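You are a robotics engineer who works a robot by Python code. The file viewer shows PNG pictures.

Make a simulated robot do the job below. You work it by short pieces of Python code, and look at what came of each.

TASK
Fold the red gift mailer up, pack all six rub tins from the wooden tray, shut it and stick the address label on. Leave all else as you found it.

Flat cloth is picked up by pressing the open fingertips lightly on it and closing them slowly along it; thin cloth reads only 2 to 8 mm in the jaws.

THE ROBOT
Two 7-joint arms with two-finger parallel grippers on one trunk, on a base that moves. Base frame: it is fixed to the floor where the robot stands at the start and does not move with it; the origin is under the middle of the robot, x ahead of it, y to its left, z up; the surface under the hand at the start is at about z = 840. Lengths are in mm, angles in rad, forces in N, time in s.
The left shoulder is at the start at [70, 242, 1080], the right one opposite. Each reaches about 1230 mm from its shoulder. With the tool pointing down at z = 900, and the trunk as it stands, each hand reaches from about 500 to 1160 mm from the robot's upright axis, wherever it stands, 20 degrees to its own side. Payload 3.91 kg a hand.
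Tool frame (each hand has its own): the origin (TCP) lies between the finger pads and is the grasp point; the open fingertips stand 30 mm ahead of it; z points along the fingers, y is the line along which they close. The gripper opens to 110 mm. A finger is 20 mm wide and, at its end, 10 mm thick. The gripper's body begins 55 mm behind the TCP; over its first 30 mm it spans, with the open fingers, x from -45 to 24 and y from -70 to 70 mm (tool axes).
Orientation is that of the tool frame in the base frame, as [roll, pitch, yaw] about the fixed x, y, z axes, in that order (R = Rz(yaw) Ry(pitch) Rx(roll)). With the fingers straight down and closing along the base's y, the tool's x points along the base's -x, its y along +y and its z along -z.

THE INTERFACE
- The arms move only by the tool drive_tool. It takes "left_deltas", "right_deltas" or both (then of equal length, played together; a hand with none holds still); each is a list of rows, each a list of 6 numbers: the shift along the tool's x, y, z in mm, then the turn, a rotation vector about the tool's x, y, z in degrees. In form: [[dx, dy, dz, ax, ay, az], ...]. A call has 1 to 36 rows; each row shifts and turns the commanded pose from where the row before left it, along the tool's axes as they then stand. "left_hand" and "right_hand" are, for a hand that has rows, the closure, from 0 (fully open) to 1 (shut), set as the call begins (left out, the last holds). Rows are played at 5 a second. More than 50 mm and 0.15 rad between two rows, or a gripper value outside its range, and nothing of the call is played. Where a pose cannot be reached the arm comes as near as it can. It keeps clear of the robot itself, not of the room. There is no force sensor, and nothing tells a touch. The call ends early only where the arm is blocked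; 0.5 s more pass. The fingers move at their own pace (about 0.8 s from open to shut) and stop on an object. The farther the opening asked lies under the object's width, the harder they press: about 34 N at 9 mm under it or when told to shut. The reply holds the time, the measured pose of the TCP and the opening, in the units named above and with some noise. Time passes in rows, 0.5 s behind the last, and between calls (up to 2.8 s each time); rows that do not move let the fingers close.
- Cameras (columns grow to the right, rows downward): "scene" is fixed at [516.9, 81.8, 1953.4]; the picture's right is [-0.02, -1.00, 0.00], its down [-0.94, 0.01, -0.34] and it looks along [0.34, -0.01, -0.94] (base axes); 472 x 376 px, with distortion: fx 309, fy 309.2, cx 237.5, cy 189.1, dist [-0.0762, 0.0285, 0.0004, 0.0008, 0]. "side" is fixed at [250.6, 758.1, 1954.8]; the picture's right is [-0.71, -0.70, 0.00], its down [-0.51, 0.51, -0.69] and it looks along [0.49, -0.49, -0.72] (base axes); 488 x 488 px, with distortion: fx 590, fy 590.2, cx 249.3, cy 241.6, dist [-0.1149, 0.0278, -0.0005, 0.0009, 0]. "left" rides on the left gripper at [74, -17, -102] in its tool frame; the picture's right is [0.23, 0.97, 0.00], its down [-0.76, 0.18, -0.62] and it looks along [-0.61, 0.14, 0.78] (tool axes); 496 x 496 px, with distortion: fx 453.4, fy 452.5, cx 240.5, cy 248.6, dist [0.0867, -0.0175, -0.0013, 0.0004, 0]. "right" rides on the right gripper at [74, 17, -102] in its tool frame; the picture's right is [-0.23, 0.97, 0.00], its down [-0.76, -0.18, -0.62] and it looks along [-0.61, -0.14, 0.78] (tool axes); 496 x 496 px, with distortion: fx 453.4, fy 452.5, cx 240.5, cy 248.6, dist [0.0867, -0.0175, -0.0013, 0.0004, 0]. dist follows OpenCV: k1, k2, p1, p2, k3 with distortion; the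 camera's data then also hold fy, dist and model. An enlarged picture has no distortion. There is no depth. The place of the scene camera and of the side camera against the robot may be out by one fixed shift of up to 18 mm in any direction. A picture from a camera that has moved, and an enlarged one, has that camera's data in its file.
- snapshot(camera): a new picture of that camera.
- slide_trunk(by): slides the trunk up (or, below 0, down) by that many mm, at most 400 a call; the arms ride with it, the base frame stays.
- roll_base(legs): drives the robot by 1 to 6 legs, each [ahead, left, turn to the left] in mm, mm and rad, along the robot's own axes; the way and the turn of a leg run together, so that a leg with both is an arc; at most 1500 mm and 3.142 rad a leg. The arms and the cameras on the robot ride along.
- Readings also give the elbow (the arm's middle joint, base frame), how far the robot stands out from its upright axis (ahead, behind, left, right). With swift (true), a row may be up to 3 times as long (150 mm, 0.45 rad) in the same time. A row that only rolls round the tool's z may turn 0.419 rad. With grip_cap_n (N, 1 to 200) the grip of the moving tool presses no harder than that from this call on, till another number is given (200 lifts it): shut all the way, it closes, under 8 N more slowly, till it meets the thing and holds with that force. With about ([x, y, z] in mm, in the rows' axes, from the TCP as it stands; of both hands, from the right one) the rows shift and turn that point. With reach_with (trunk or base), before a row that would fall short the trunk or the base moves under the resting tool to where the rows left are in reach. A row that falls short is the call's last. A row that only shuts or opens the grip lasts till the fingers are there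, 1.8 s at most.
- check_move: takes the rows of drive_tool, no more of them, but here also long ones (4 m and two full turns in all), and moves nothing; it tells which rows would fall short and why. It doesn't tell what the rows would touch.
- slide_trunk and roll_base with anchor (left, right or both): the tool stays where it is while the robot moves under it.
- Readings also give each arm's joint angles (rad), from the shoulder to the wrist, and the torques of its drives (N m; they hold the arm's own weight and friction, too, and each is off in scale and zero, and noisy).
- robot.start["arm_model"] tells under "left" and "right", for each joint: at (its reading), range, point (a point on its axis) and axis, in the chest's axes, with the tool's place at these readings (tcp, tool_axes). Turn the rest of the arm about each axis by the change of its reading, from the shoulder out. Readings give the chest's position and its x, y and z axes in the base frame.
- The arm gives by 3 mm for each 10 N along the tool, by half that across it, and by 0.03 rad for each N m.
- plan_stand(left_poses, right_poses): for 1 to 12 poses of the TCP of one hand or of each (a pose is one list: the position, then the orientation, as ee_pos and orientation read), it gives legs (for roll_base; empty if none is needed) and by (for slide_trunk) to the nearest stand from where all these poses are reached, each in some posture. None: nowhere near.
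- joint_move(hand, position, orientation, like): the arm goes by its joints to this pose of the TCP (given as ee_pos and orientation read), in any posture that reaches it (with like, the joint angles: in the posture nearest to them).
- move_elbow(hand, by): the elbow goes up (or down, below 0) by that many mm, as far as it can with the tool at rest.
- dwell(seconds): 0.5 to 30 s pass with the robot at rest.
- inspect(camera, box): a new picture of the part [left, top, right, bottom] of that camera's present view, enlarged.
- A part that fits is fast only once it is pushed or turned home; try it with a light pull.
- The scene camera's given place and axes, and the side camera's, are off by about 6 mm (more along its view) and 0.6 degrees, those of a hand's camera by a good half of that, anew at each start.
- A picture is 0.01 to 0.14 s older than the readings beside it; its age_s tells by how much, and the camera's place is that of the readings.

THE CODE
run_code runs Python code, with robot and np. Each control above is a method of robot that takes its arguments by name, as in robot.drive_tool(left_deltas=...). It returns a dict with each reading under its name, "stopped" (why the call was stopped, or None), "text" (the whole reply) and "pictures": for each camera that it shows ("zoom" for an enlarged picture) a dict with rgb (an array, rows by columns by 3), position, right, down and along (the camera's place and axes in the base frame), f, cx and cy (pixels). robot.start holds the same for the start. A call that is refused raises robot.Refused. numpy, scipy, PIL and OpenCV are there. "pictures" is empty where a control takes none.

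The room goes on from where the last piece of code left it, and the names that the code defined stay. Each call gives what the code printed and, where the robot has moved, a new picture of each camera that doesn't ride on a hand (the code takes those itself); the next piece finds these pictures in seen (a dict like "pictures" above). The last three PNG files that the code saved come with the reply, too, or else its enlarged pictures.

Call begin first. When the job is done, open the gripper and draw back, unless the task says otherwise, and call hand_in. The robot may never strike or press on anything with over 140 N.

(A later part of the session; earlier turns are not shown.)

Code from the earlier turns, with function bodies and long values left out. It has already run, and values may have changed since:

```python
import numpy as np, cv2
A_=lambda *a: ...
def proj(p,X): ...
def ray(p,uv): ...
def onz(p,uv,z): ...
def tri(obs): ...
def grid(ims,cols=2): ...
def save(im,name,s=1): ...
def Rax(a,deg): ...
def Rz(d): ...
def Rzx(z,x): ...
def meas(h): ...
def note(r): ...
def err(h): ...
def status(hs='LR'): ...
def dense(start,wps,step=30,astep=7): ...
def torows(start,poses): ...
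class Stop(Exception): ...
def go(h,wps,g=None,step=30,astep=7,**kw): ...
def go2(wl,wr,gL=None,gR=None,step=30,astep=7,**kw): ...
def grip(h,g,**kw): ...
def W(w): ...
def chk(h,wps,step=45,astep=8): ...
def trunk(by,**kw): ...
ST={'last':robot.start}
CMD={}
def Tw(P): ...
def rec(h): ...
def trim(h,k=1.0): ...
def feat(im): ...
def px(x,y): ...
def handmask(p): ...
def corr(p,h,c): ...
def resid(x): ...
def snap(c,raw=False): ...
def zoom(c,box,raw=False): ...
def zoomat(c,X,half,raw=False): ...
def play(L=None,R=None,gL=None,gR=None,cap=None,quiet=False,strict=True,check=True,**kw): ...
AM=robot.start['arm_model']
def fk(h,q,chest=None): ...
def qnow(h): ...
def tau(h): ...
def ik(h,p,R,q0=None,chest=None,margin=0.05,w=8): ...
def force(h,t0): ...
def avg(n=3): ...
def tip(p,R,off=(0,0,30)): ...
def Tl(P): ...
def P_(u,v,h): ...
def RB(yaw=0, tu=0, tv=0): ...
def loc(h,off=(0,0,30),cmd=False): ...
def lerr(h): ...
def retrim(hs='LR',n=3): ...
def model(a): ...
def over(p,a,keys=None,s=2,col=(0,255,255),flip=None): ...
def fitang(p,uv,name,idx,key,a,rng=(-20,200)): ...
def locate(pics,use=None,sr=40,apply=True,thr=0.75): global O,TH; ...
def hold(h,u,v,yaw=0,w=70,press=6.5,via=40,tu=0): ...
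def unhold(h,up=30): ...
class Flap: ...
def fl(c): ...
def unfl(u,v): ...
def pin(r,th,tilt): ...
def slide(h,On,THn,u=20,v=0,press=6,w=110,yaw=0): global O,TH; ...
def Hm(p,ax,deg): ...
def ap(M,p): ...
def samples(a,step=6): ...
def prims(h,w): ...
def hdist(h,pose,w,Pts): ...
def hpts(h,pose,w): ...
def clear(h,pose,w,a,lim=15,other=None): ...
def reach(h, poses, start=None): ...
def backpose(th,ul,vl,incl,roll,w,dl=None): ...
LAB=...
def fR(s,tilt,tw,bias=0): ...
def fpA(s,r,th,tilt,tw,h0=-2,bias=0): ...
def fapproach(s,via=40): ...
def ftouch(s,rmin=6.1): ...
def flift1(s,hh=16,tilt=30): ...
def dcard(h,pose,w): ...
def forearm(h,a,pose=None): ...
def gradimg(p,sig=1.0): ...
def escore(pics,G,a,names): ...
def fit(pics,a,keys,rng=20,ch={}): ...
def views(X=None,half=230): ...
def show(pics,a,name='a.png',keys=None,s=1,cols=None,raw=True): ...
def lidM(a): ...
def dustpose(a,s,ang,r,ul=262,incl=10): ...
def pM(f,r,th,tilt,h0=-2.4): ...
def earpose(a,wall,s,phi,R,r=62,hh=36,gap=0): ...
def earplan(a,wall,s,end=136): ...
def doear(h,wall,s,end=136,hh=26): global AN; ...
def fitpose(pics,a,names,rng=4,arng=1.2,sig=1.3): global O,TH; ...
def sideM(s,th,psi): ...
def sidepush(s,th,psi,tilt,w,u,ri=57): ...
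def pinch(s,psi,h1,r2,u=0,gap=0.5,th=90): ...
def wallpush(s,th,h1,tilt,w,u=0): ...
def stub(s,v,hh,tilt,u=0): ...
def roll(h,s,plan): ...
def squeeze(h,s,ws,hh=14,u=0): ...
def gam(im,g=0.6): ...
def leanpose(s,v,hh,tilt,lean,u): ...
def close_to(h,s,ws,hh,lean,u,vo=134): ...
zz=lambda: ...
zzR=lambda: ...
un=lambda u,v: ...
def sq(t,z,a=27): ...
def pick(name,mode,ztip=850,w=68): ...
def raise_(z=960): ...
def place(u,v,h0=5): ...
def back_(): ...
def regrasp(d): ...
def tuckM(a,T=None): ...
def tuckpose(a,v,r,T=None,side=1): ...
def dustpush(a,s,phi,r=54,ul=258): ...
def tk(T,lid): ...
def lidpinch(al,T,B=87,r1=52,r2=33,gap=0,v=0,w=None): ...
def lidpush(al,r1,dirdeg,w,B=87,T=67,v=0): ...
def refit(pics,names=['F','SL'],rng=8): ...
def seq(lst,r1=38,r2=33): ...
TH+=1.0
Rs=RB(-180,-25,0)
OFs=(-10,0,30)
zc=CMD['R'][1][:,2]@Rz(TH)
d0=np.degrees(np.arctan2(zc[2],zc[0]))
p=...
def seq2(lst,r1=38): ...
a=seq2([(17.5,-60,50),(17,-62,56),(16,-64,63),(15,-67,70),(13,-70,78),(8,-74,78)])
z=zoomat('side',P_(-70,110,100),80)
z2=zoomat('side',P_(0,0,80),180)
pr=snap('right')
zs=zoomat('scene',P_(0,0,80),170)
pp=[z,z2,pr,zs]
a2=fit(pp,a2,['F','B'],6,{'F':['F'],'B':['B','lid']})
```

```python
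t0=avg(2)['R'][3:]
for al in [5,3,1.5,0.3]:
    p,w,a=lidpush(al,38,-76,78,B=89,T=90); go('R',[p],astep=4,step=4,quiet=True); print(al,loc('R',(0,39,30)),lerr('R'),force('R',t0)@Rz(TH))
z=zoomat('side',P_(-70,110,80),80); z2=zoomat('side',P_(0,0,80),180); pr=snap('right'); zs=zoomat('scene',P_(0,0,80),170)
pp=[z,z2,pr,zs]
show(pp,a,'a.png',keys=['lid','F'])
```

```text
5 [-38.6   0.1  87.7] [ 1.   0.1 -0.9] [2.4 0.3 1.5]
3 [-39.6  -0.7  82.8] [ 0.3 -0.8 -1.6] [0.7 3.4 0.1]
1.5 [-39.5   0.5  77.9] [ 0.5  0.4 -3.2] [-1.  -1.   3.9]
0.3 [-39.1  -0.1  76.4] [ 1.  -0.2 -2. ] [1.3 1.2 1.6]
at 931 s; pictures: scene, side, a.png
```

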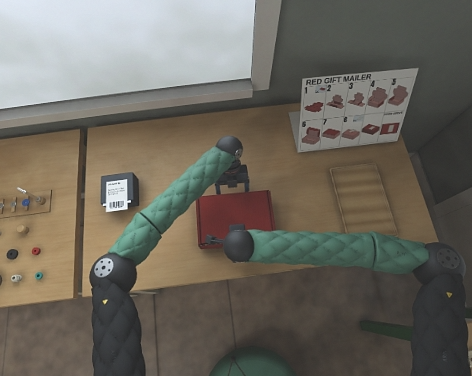

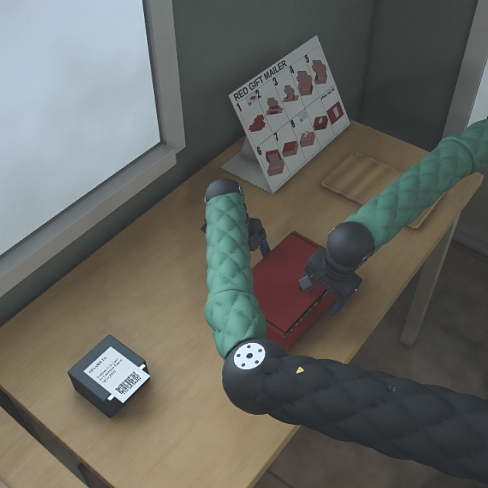

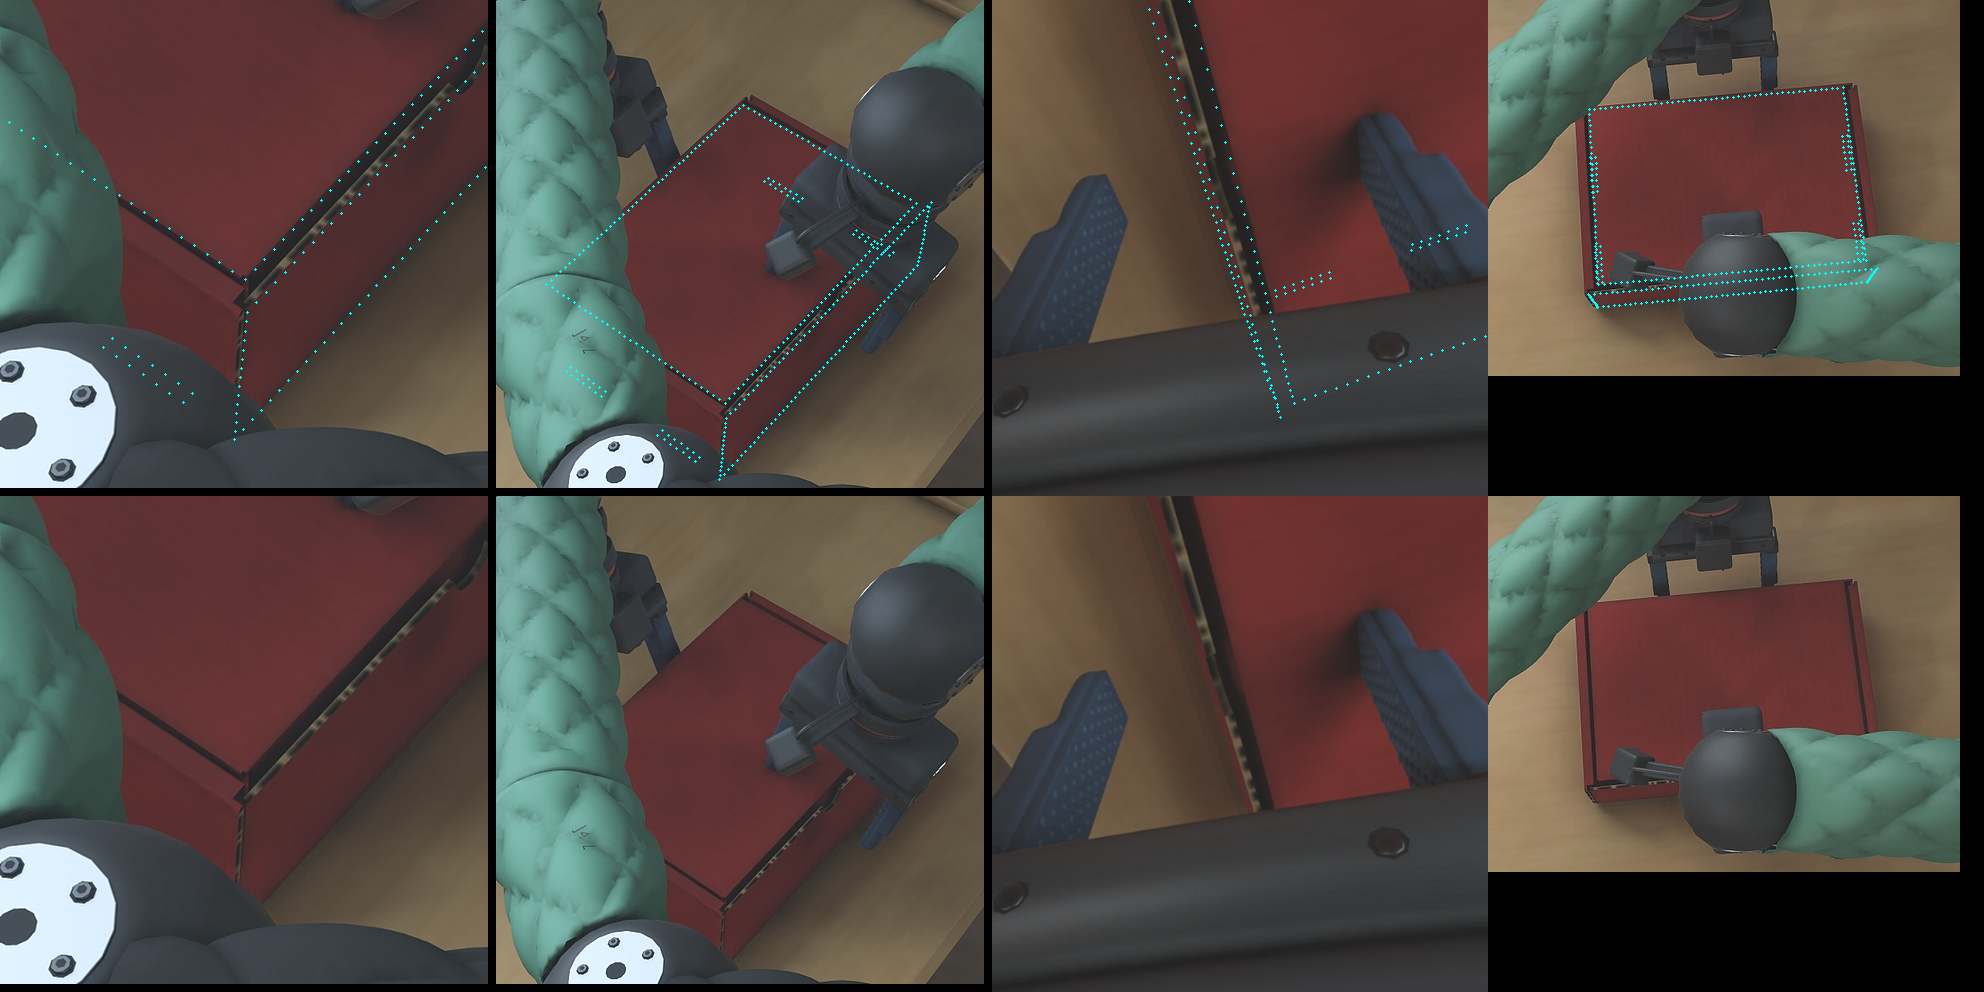

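```python
zA=zoomat('side',P_(-70,110,80),50)
for al in [-0.5]:
    p,w,a=lidpush(al,38,-76,78,B=89,T=90); go('R',[p],astep=4,step=4,quiet=True); print(al,loc('R',(0,39,30)),lerr('R'),force('R',t0)@Rz(TH))
zB=zoomat('side',P_(-70,110,80),50)
go('R',[(CMD['R'][0]+[0,0,14],None,3)],quiet=True); note(robot.dwell(seconds=1.5))
zC=zoomat('side',P_(-70,110,80),50); pr=snap('right')
save(grid([gam(x['rgb']) if 0 else x['rgb'] for x in (zA,zB,zC,pr)],2),'a.png')
```

```text
-0.5 [-39.2  -2.   75.8] [ 0.9 -2.  -0.9] [ 0.8 -0.   0.7]
at 934 s; pictures: scene, side, a.png
```

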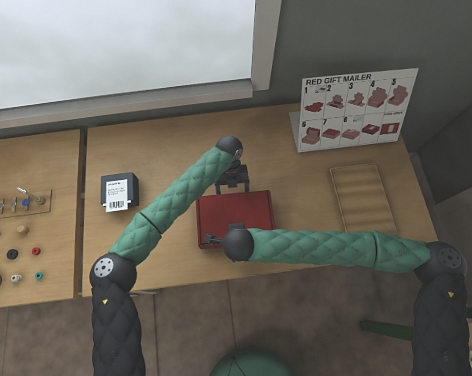

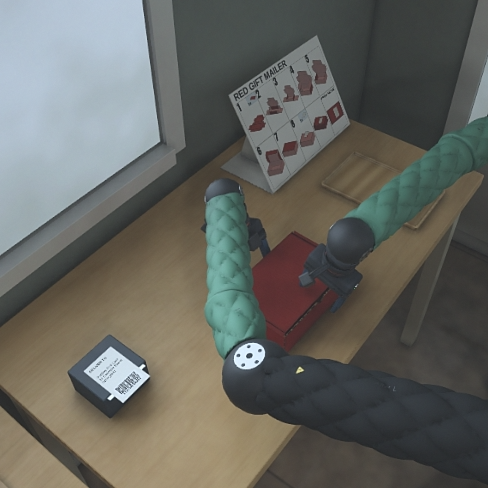

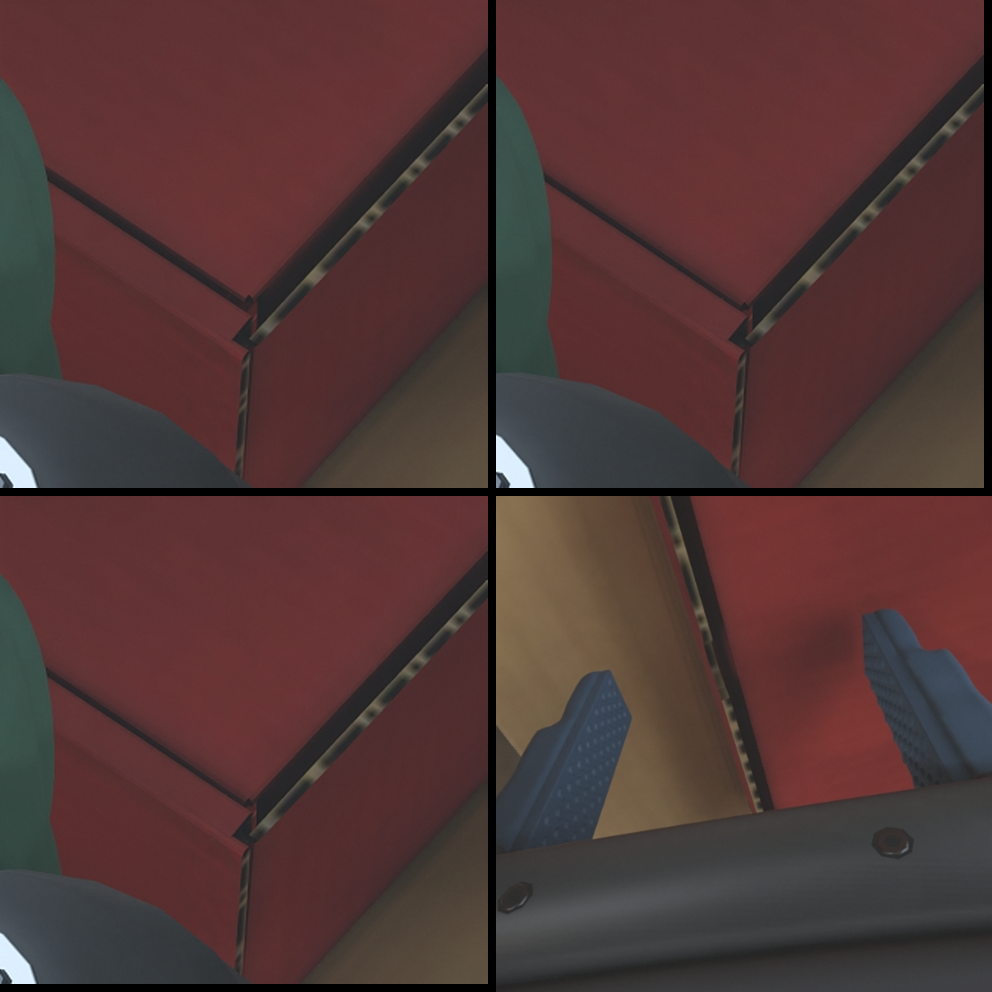

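```python
go('R',[(CMD['R'][0]+[0,0,120],None)],quiet=True)
go('L',[tip(P_(100,0,24),Rs,OFs)+(6,),tip(P_(115,0,190),Rs,OFs)],quiet=True)
status()
print(LAB)
pics=views(half=200)+[snap('left'),snap('right')]
a=dict(a,lid=91.,T=90.)
show(pics,a,'a.png',keys=['lid','F','B','SL','SR'],cols=4)
```

```text
L t=938 p [ 920.8   94.1 1056.4] err [-1.4  1.1  0.8] [-0.4 -0.3  0.1] w 89.4 q [1.45, 0.37, -1.44, 1.09, 1.75, -1.88, -2.28] elb [ 585.  399. 1234.]
R t=938 p [ 702.9   74.4 1071.1] err [ 2.  -0.9 -1.8] [-0.2 -0.   0.2] w 78.3 q [1.51, 0.41, -1.56, 1.93, -1.88, 1.55, -0.13] elb [ 578. -424. 1264.]
[(array([924. , 547.7, 917. ]), [0.3, 0.3]), (array([933. , 472.6, 916.8]), [0.2, 0.2]), (array([820.4, 459. , 916.6]), [0.2, 0.2]), (array([811.3, 534.1, 917.1]), [0.0, 0.0]), (array([947.7, 571.4, 913.5]), [0.2, 0.2]), (array([961.3, 455.6, 914.4]), [0.2, 0.2])]
at 938 s; pictures: scene, side, a.png
```

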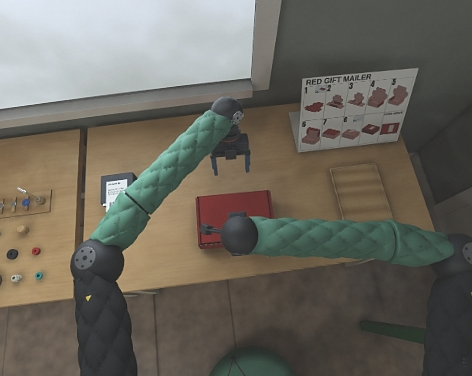

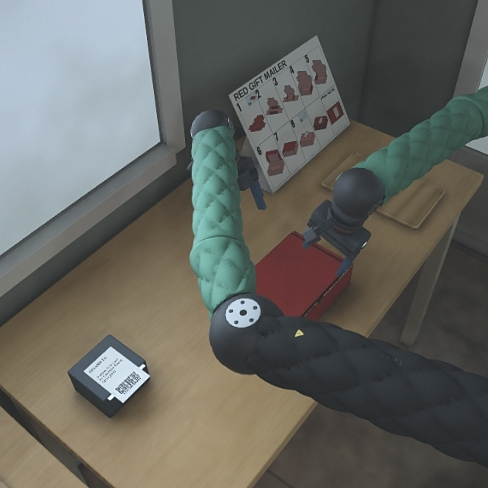

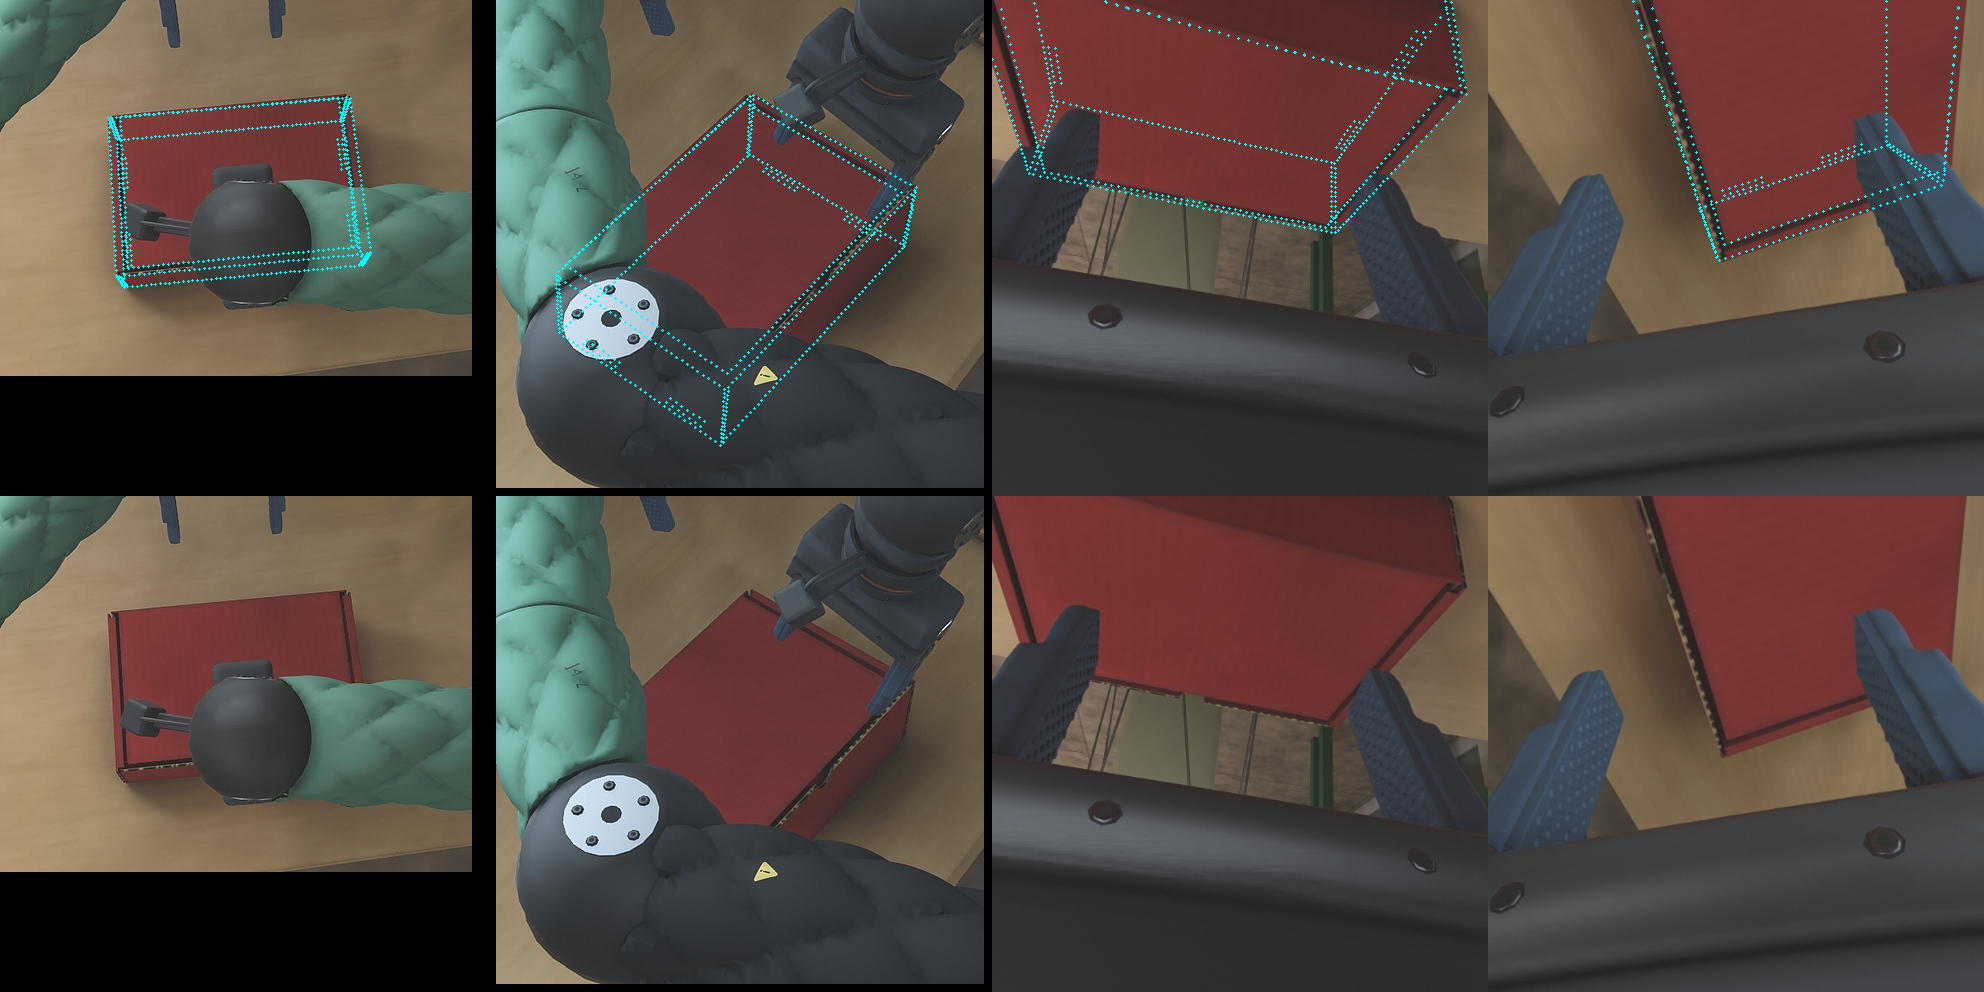

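```python
go2([(A_(900,250,1100),RB(-135,-10,0)),(A_(850,380,1100),RB(-60,0,0)),(A_(780,480,1080),RB(0,10,0))],[(A_(720,-150,1120),RB(-45,0,0)),(A_(760,-260,1120),RB(0,0,0))],gL=W(60))
zc=zoom('side',[225,30,360,200]); zc2=zoom('scene',[292,66,425,160])
zd=zoomat('side',A_(870,505,900),110); zs=zoomat('scene',A_(870,505,900),110)
save(grid([zc['rgb'],zc2['rgb'],zd['rgb'],zs['rgb']],2),'a.png'); save(fl('left'),'b.png')
```

```text
L t=944 p [ 776.2  481.2 1078.8] err [-3.8  1.2 -1.2] [-0.  -0.4 -0.2] w 60.0 q [1.44, 1.2, -1.44, 1.81, 1.41, -1.44, 0.69] elb [ 303.  733. 1268.]
R t=944 p [ 761.2 -258.9 1119.6] err [ 1.2  1.1 -0.4] [-0.2 -0.2  0.1] w 78.3 q [1.55, 0.91, -1.5, 1.87, -1.58, 1.62, -2.26] elb [ 433. -647. 1289.]
at 944 s; pictures: scene, side, a.png, b.png
```

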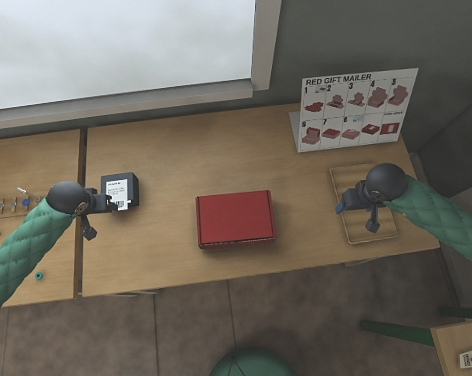

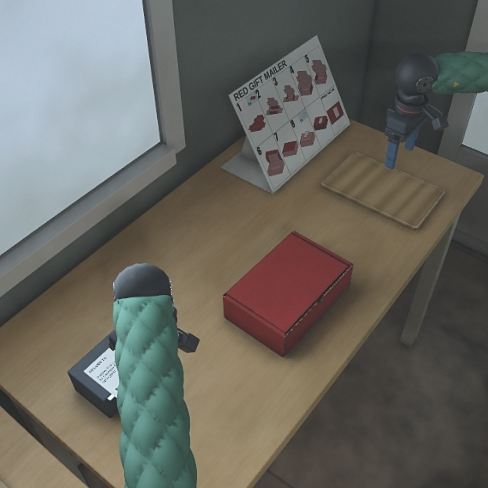

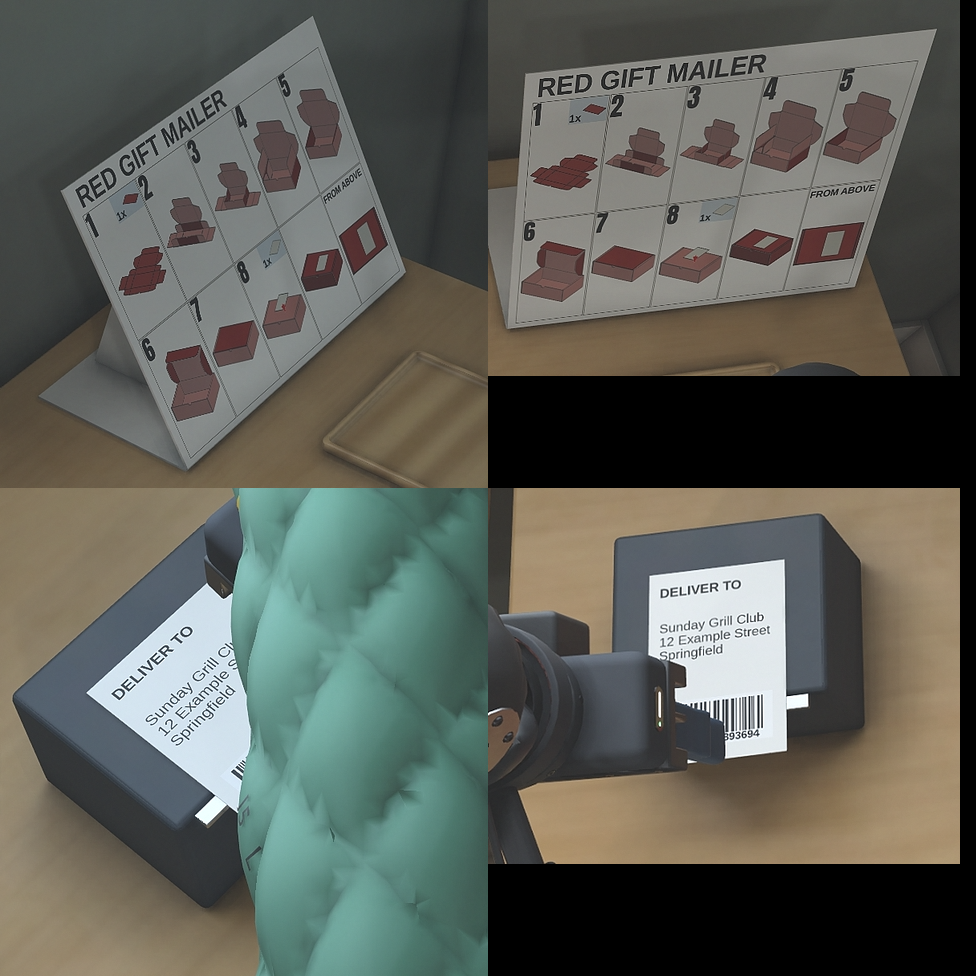

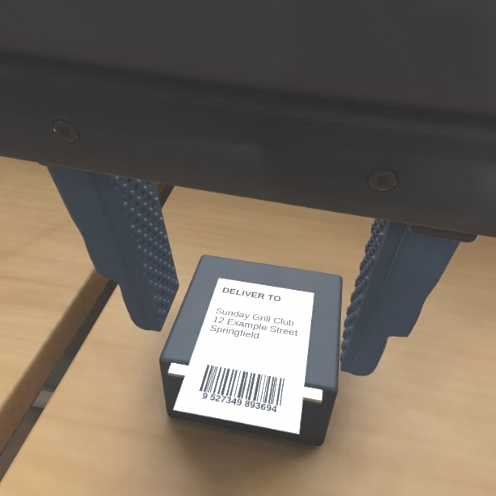

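```python
pL0=snap('left'); zL0=zoomat('left',A_(850,500,910),90)
YL=6.9
def RL(pitch=0,yaw=YL,roll=0,side=-1):
    z=A_(np.cos(np.radians(pitch)),0,-np.sin(np.radians(pitch)))
    return Rz(yaw)@Rax(z,roll)@Rzx(z,A_(0,side,0))
NE=A_(815.85,496.55,916.85); eL=Rz(YL)@A_(1,0,0); fL=Rz(YL)@A_(0,1,0)
wps=[(A_(770,490,1080),RL(60,roll=0)),(A_(750,490,1040),RL(30)),tip(NE-eL*50+[0,0,50],RL(15))]
print(reach('L',dense(CMD['L'],wps)))
print(reach('L',dense(CMD['L'],wps+[tip(NE-eL*30,RL(0)),tip(NE+eL*18,RL(0))])))
for wp in wps+[tip(NE-eL*30,RL(0)),tip(NE+eL*18,RL(0))]:
    q,e=ik('L',*wp); print(q.round(2),round(e,2),clear('L',wp,30,a,25))
print(np.array(AM['left']['range']).round(2).tolist())
```

```text
every row is in reach
every row is in reach
[ 1.3  1.3 -1.3  1.9  1.1 -1.2  2.4] 0.01 
[ 0.9  1.4 -1.2  2.1  0.3 -0.9  2.9] 0.01 
[ 0.1  0.2  0.3  2.1  0.3 -0.9  1.5] 0.01 
[ 0.8  1.2 -1.4  1.9  2.3  1.   0.6] 0.01 body/table 19, hous/table 19, ball/table 17
[ 0.8  1.2 -1.4  1.8  2.4  0.9  0.6] 0.01 body/table 19, hous/table 19, ball/table 17
[[-1.15, 2.97], [-0.4, 2.57], [-2.57, 2.57], [0.03, 2.51], [-2.86, 2.86], [-2.01, 2.01], [-3.0, 3.0]]
at 944 s; pictures: scene, side, 1695_zoom.png
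```

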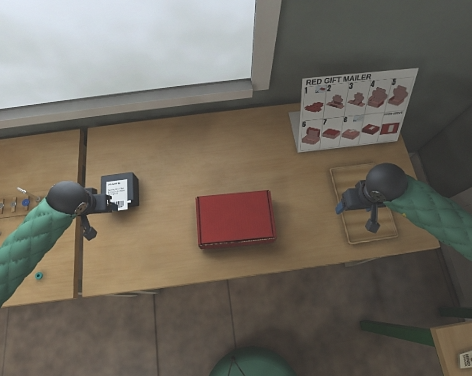

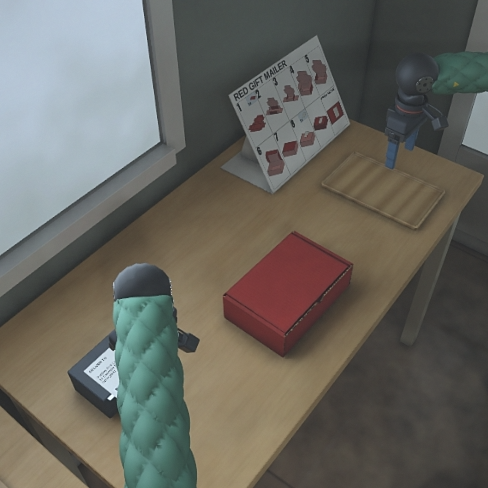

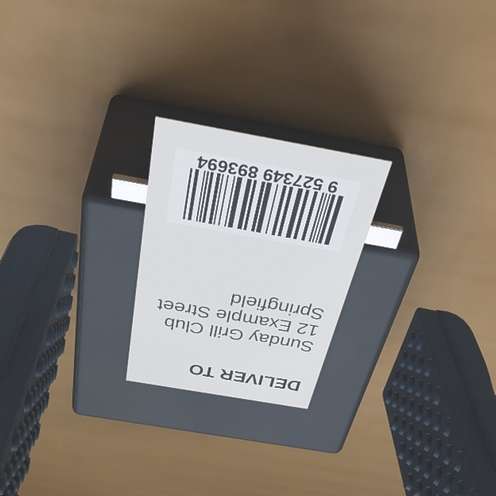

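```python
for side in (-1,1):
    wps=[(A_(770,490,1080),RL(60,side=side)),(A_(750,490,1040),RL(30,side=side)),tip(NE-eL*50+[0,0,50],RL(15,side=side)),tip(NE-eL*30,RL(0,side=side)),tip(NE+eL*18,RL(0,side=side)),tip(NE+[-20,0,60],RL(0,side=side)),tip(P_(-35,0,130),RL(5,TH,side=side)),tip(P_(-35,0,92),RL(8,TH,side=side)),tip(P_(-110,0,100),RL(8,TH,side=side))]
    print(side,reach('L',dense(CMD['L'],wps)))
    q=qnow('L'); st=CMD['L']
    for wp in wps:
        for ps in dense(st,[wp],60,15): q,e=ik('L',*ps,q0=q)
        st=wp; print('  ',q.round(2).tolist(),round(e,2),fk('L',q)[3][3].round())
```

```text
-1 every row is in reach
   [1.31, 1.29, -1.37, 1.94, 1.11, -1.19, 2.41] 0.0 [ 255.  749. 1255.]
   [1.1, 1.38, -1.38, 2.09, 0.32, -0.85, 2.93] 0.0 [ 196.  766. 1240.]
   [0.13, 1.16, -0.45, 2.07, -0.18, -0.76, 2.95] 0.0 [ 134.  731. 1072.]
   [-0.05, 0.77, -0.16, 1.91, -0.65, -0.48, 2.95] 0.0 [ 89. 613. 901.]
   [0.06, 0.76, -0.22, 1.81, -0.63, -0.45, 2.93] 0.0 [133. 606. 899.]
   [0.01, 0.87, -0.19, 1.97, -0.52, -0.56, 2.91] 0.0 [112. 650. 941.]
   [0.24, 0.35, -0.68, 2.11, -0.7, -1.07, 2.55] 0.0 [222. 404. 799.]
   [0.22, 0.35, -0.68, 2.07, -0.69, -1.06, 2.57] 0.0 [210. 404. 796.]
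   [0.12, 0.37, -0.72, 2.21, -0.76, -1.12, 2.55] 0.0 [160. 412. 788.]
1 every row is in reach
   [1.46, 1.29, -1.54, 1.94, 1.13, -1.15, -0.71] 0.0 [ 256.  750. 1276.]
   [1.25, 1.39, -1.55, 2.09, 0.31, -0.84, -0.17] 0.0 [ 200.  766. 1254.]
   [1.06, 1.36, -1.57, 2.07, -0.33, -0.86, 0.28] 0.0 [ 203.  762. 1221.]
   [0.93, 1.25, -1.58, 1.91, -0.8, -0.99, 0.62] 0.0 [ 236.  742. 1171.]
   [0.96, 1.19, -1.56, 1.81, -0.78, -0.93, 0.62] 0.0 [ 263.  730. 1161.]
   [0.99, 1.29, -1.55, 1.97, -0.71, -0.94, 0.54] 0.0 [ 226.  751. 1196.]
   [0.99, 0.68, -1.57, 2.11, -0.49, -1.53, 0.08] 0.0 [ 444.  551. 1052.]
   [0.97, 0.67, -1.59, 2.07, -0.47, -1.5, 0.1] 0.0 [ 439.  548. 1040.]
   [0.92, 0.68, -1.62, 2.21, -0.53, -1.63, 0.07] 0.0 [ 424.  553. 1026.]
at 944 s; pictures: scene, side
```

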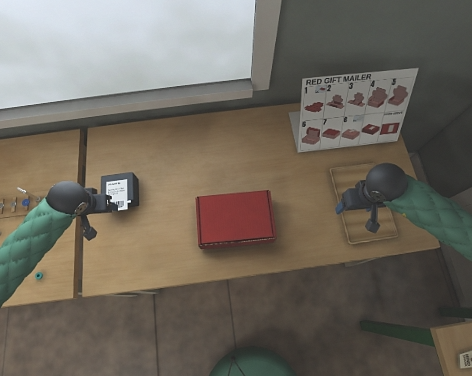

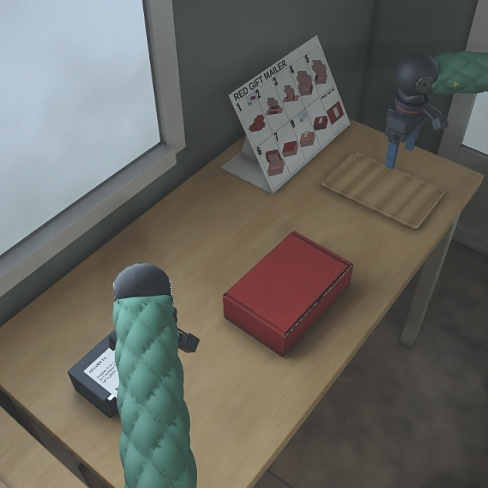

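```python
def RL(pitch=0,yaw=YL,roll=0,side=1):
    z=A_(np.cos(np.radians(pitch)),0,-np.sin(np.radians(pitch)))
    return Rz(yaw)@Rax(z,roll)@Rzx(z,A_(0,side,0))
go('L',[(A_(770,490,1080),RL(60)),(A_(750,490,1040),RL(30)),tip(NE-eL*40+[0,0,70],RL(20))],g=W(40))
note(robot.dwell(seconds=0.5)); pL1=snap('left'); zL1=zoomat('left',A_(850,500,910),90)
go('L',[tip(NE-eL*40+[0,0,25],RL(5))+(15,)]); note(robot.dwell(seconds=0.5)); pL2=snap('left')
zd=zoomat('side',A_(850,500,900),110); zs=zoomat('scene',A_(850,500,900),110)
save(grid([pL1['rgb'],zL1['rgb'],pL2['rgb'],zd['rgb'],zs['rgb']],3),'a.png')
```

```text
L t=949 p [747.  490.3 995.5] err [-1.2  1.9 -1.6] [-0.1 -0.1 -0. ] w 39.8 q [1.15, 1.38, -1.58, 2.09, -0.13, -0.84, 0.14] elb [ 197.  768. 1233.]
L t=951 p [746.  491.3 942.7] err [-0.5  3.1 -1.8] [-0.4  0.1  0.1] w 39.8 q [0.95, 1.32, -1.54, 2.01, -0.65, -0.94, 0.5] elb [ 210.  755. 1191.]
at 951 s; pictures: scene, side, a.png
```

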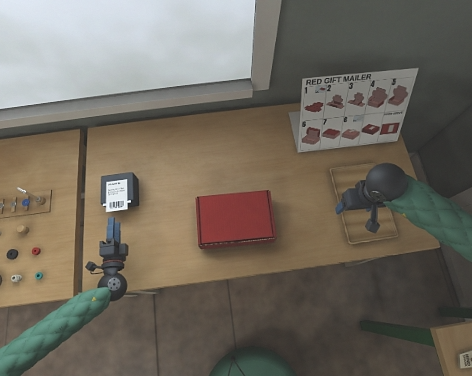

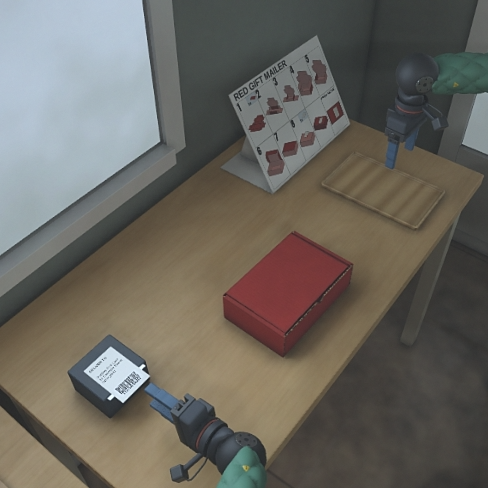

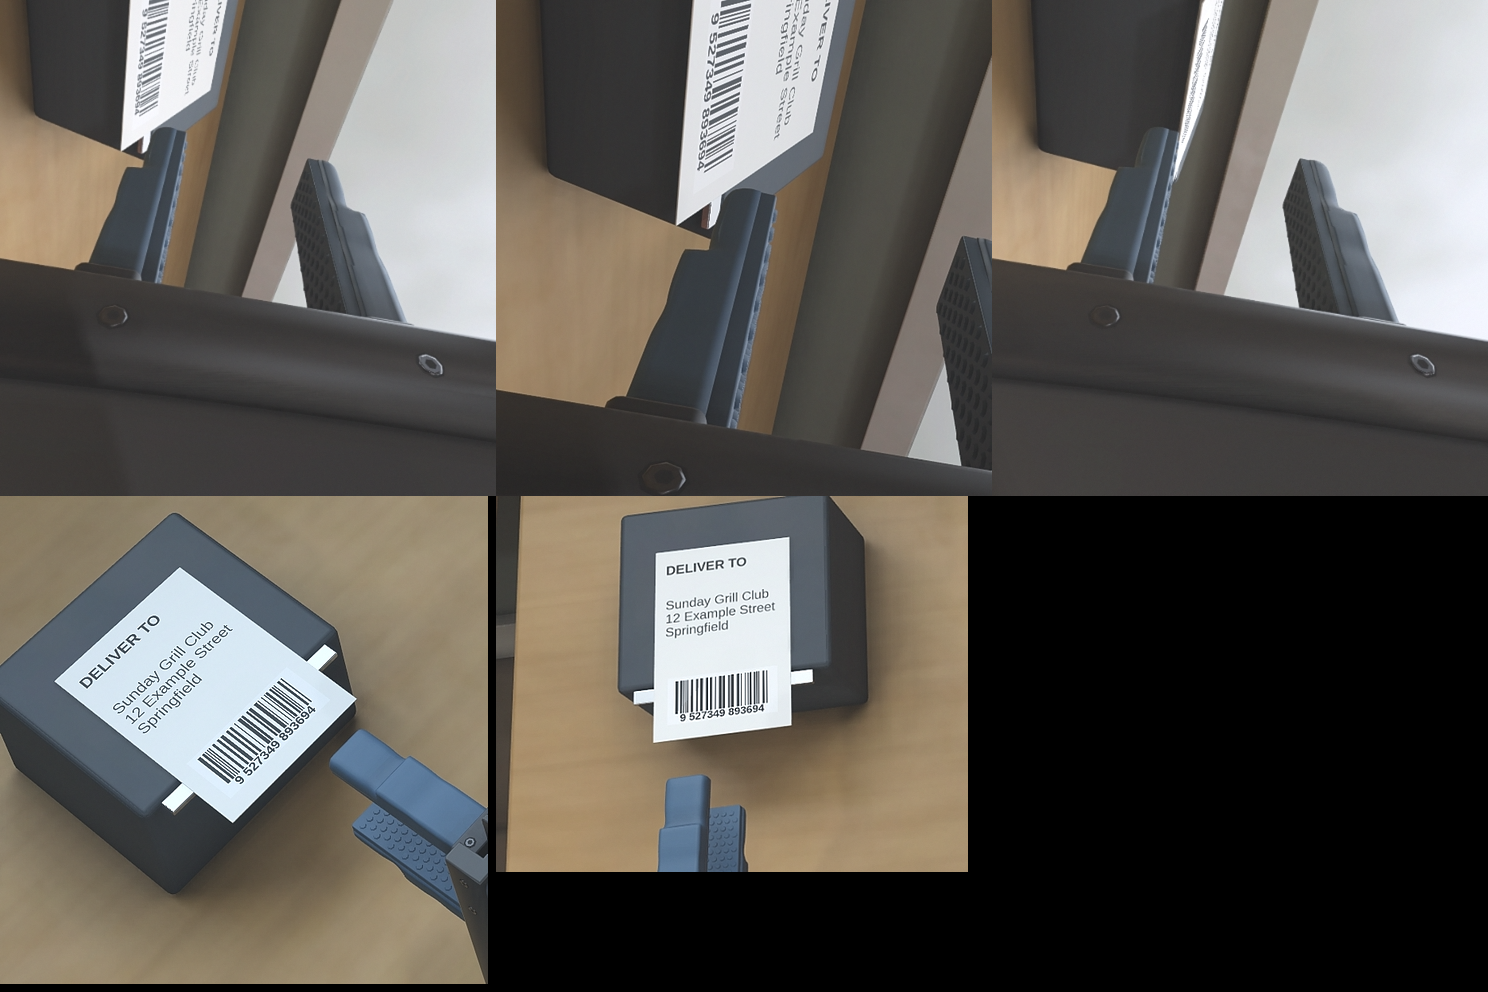

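```python
T_={'NR':[(zL0,(156,117)),(pL1,(121,150)),(pL2,(182,181)),(zd,(356,204)),(zs,(295,229))],
'NRh':[(zL0,(156,117)),(pL1,(121,150)),(pL2,(182,181))],
'NL':[(zL0,(391,161)),(zd,(233,327)),(zs,(157,246))],
'FL':[(zL0,(307,408)),(zd,(55,186)),(zs,(160,56))],
'FR':[(zL0,(127,381)),(zd,(180,72)),(zs,(293,41))],
'barR':[(zL0,(112,177)),(zd,(336,159)),(zs,(316,185))],
'barL':[(zL0,(403,231)),(zd,(172,313)),(zs,(138,208))]}
LT={}
for k,o in T_.items():
    X,e=tri(o); LT[k]=X; d=X-NE; print(k,X,e,'along %.1f left %.1f'%(d@eL,d@fL))
for k,uv in (('NR',(156,117)),('NL',(391,161)),('FL',(307,408)),('FR',(127,381))):
    X=onz(zL0,uv,916.9); d=np.ravel(X)-NE; print(k,'hand only along %.1f left %.1f'%(d@eL,d@fL))
```

```text
NR [821.6 460.5 915.2] [1.1, 0.5, 1.1, 1.3, 1.0] along 1.4 left -36.5
NRh [822.  461.1 915.1] [0.4, 0.8, 0.5] along 1.9 left -35.9
NL [811.2 534.6 917.9] [0.9, 0.3, 0.7] along -0.0 left 38.4
FL [923.9 548.4 917.5] [1.2, 0.5, 1.0] along 113.5 left 38.4
FR [932.9 473.6 917.5] [1.9, 0.7, 1.3] along 113.4 left -36.8
barR [846.5 451.3 915. ] [1.1, 0.7, 0.5] along 25.0 left -48.6
barL [833.9 548.9 918. ] [1.2, 0.9, 1.5] along 24.2 left 49.8
NR hand only along 1.4 left -35.7
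NL hand only along 1.1 left 39.4
FL hand only along 114.6 left 39.9
FR hand only along 115.2 left -35.2
at 951 s; pictures: none, as the robot has not moved
```

```python
NE2=NE+fL*1.0+eL*0.8; NE2[2]=916.5
go('L',[tip(NE2-eL*12,RL(0))+(10,)],g=W(26),quiet=True)
retrim('L',3)
go('L',[tip(NE2-eL*6,RL(0))+(5,)]); aa=avg(3); print(aa['L'][:3])
pL3=snap('left'); zL3=zoomat('left',NE2+fL*0,45)
im=np.ascontiguousarray(zL3['rgb']).copy()
for X in (LT['NR'],LT['NL'],LT['NRh'],NE2+fL*38,NE2-fL*38):
    u,v=proj(zL3,X)[0]; print(u,v); cv2.circle(im,(int(u),int(v)),3,(0,255,255),1)
save(grid([pL3['rgb'],im],2),'a.png')
```

```text
trim {'L': array([-2. ,  0.4, -2.5])}
L t=955 p [782.  494.9 916.8] err [1.2 1.6 0.3] [-0.1 -0.1 -0. ] w 25.7 q [0.92, 1.24, -1.52, 1.89, -0.78, -0.95, 0.58] elb [ 241.  744. 1160.]
[0.9 1.5 0.1]
199.50943063205938 402.33068809445547
312.79721822621184 36.21028498483071
200.01493621508803 398.6684006986368
304.7662351440332 28.266583969795477
205.32166422976877 407.257427755082
at 957 s; pictures: scene, side, a.png
```

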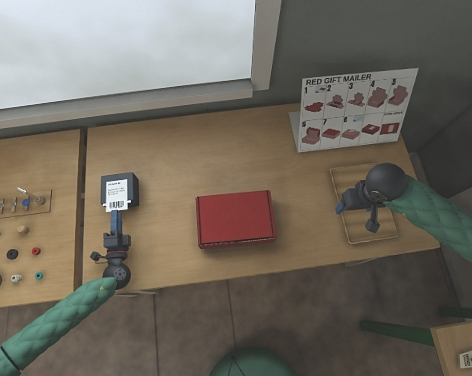

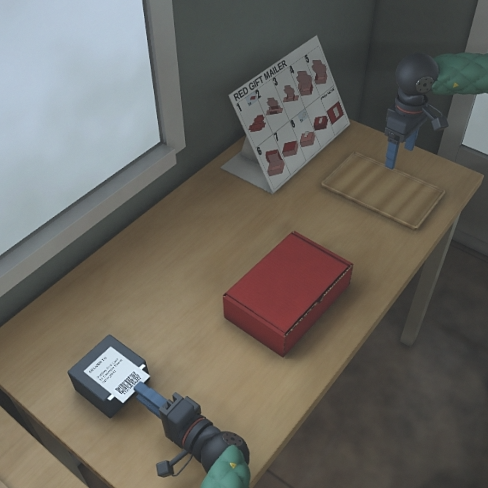

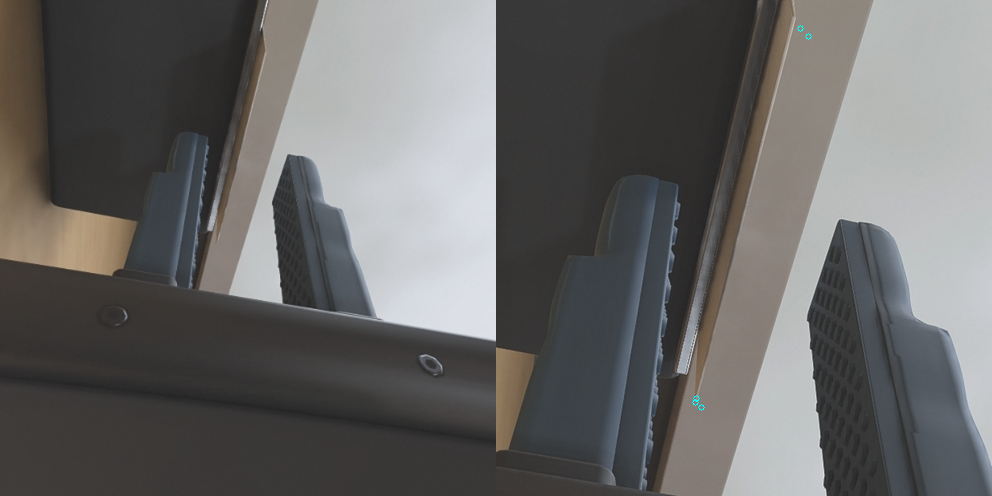

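```python
pm,Rm=meas('L')
for uv in ((298,18),(200,402)):
    c,D=ray(zL3,uv); d=D[0]; t=((NE2-c)@eL)/(d@eL); X=c+t*d; print(X,'tool',(X-pm)@Rm)
NE2[2]=915.8
go('L',[tip(NE2+eL*16-fL*1.0,RL(0))+(4,)]); aa=avg(3); print(aa['L'][:3]); t0=aa['L'][3:]
pL3=snap('left'); zL3=zoomat('left',NE2+eL*10,45); zd=zoomat('side',NE2,60); zs=zoomat('scene',NE2,60)
save(grid([pL3['rgb'],zL3['rgb'],zd['rgb'],zs['rgb']],2),'a.png')
```

```text
[811.8 536.6 915.1] tool [37.8 -1.4 34.9]
[821.  461.  915.2] tool [-38.3  -1.5  34.9]
L t=958 p [805.1 496.2 916.5] err [2.4 1.2 0.7] [-0.1 -0.  -0. ] w 25.7 q [0.93, 1.22, -1.5, 1.85, -0.77, -0.92, 0.58] elb [ 248.  736. 1151.]
[2.3 1.4 0.8]
at 960 s; pictures: scene, side, a.png
```

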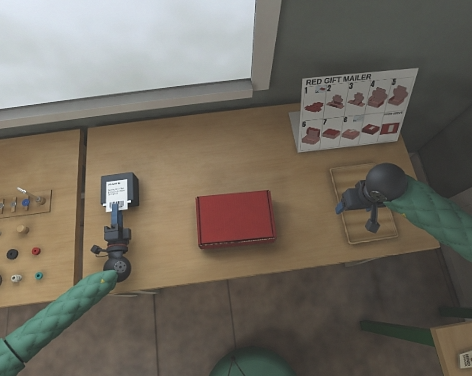

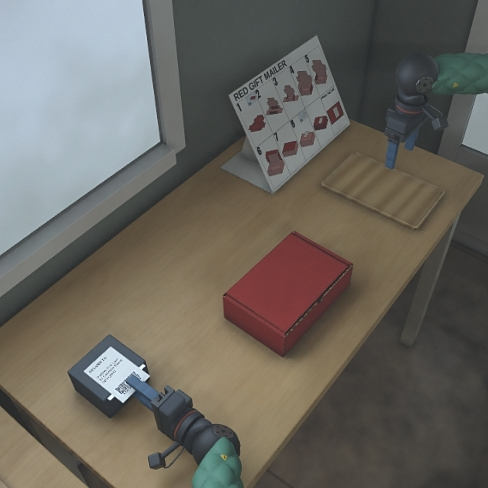

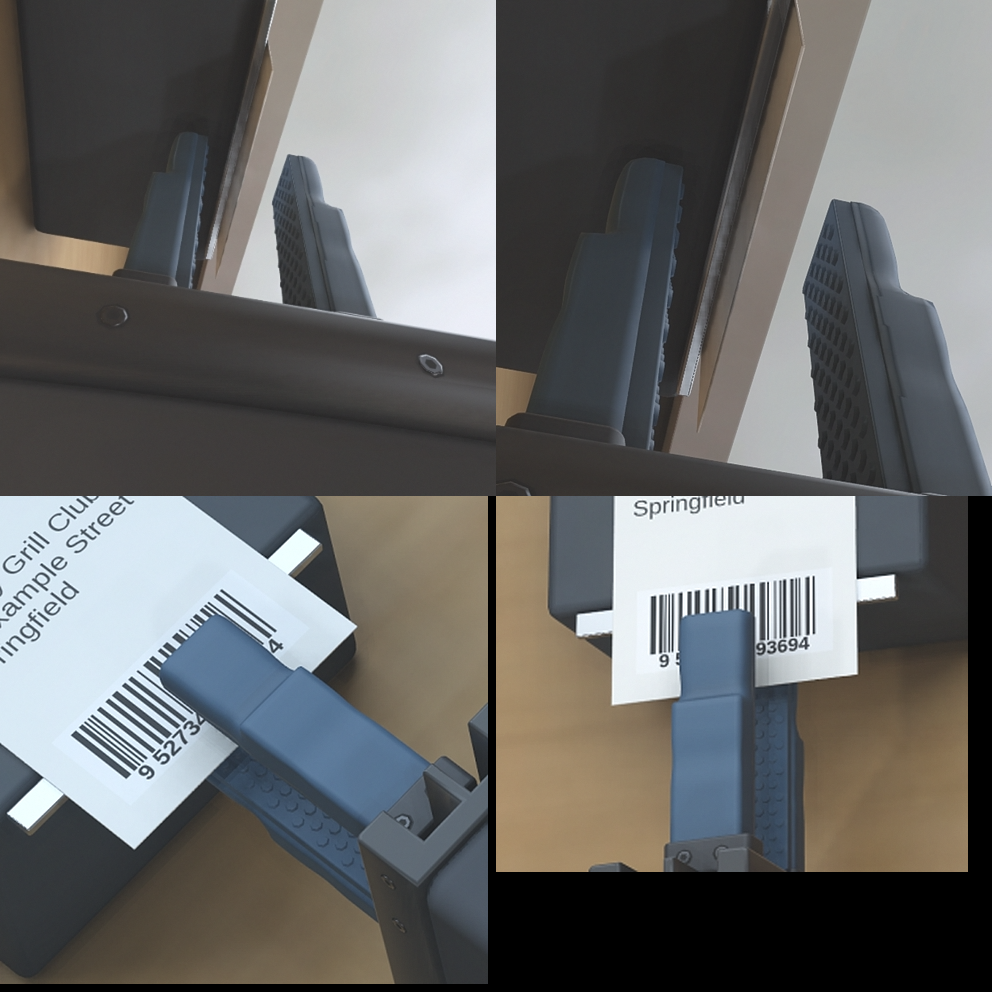

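```python
go('L',[(CMD['L'][0]+[0,0,-0.8],None)],g=W(8),quiet=True)
grip('L',1.0,cap=18); note(robot.dwell(seconds=0.7)); status('L'); print(force('L',t0))
pL3=snap('left'); zd=zoomat('side',NE2+eL*40,100); zs=zoomat('scene',NE2+eL*40,100)
save(grid([pL3['rgb'],zd['rgb'],zs['rgb']],3),'a.png')
```

```text
L t=961 p [805.3 496.2 915.7] err [2.6 1.2 0.7] [-0.2 -0.2 -0.1] w 0.2 q [0.92, 1.22, -1.5, 1.85, -0.77, -0.93, 0.58] elb [ 247.  736. 1147.]
L t=961 p [805.4 496.1 916. ] err [2.7 1.1 1. ] [-0.2 -0.2 -0. ] w 0.2 q [0.92, 1.22, -1.5, 1.85, -0.77, -0.93, 0.58] elb [ 247.  736. 1147.]
[-1.5  0.6  1.2]
at 961 s; pictures: scene, side, a.png
```

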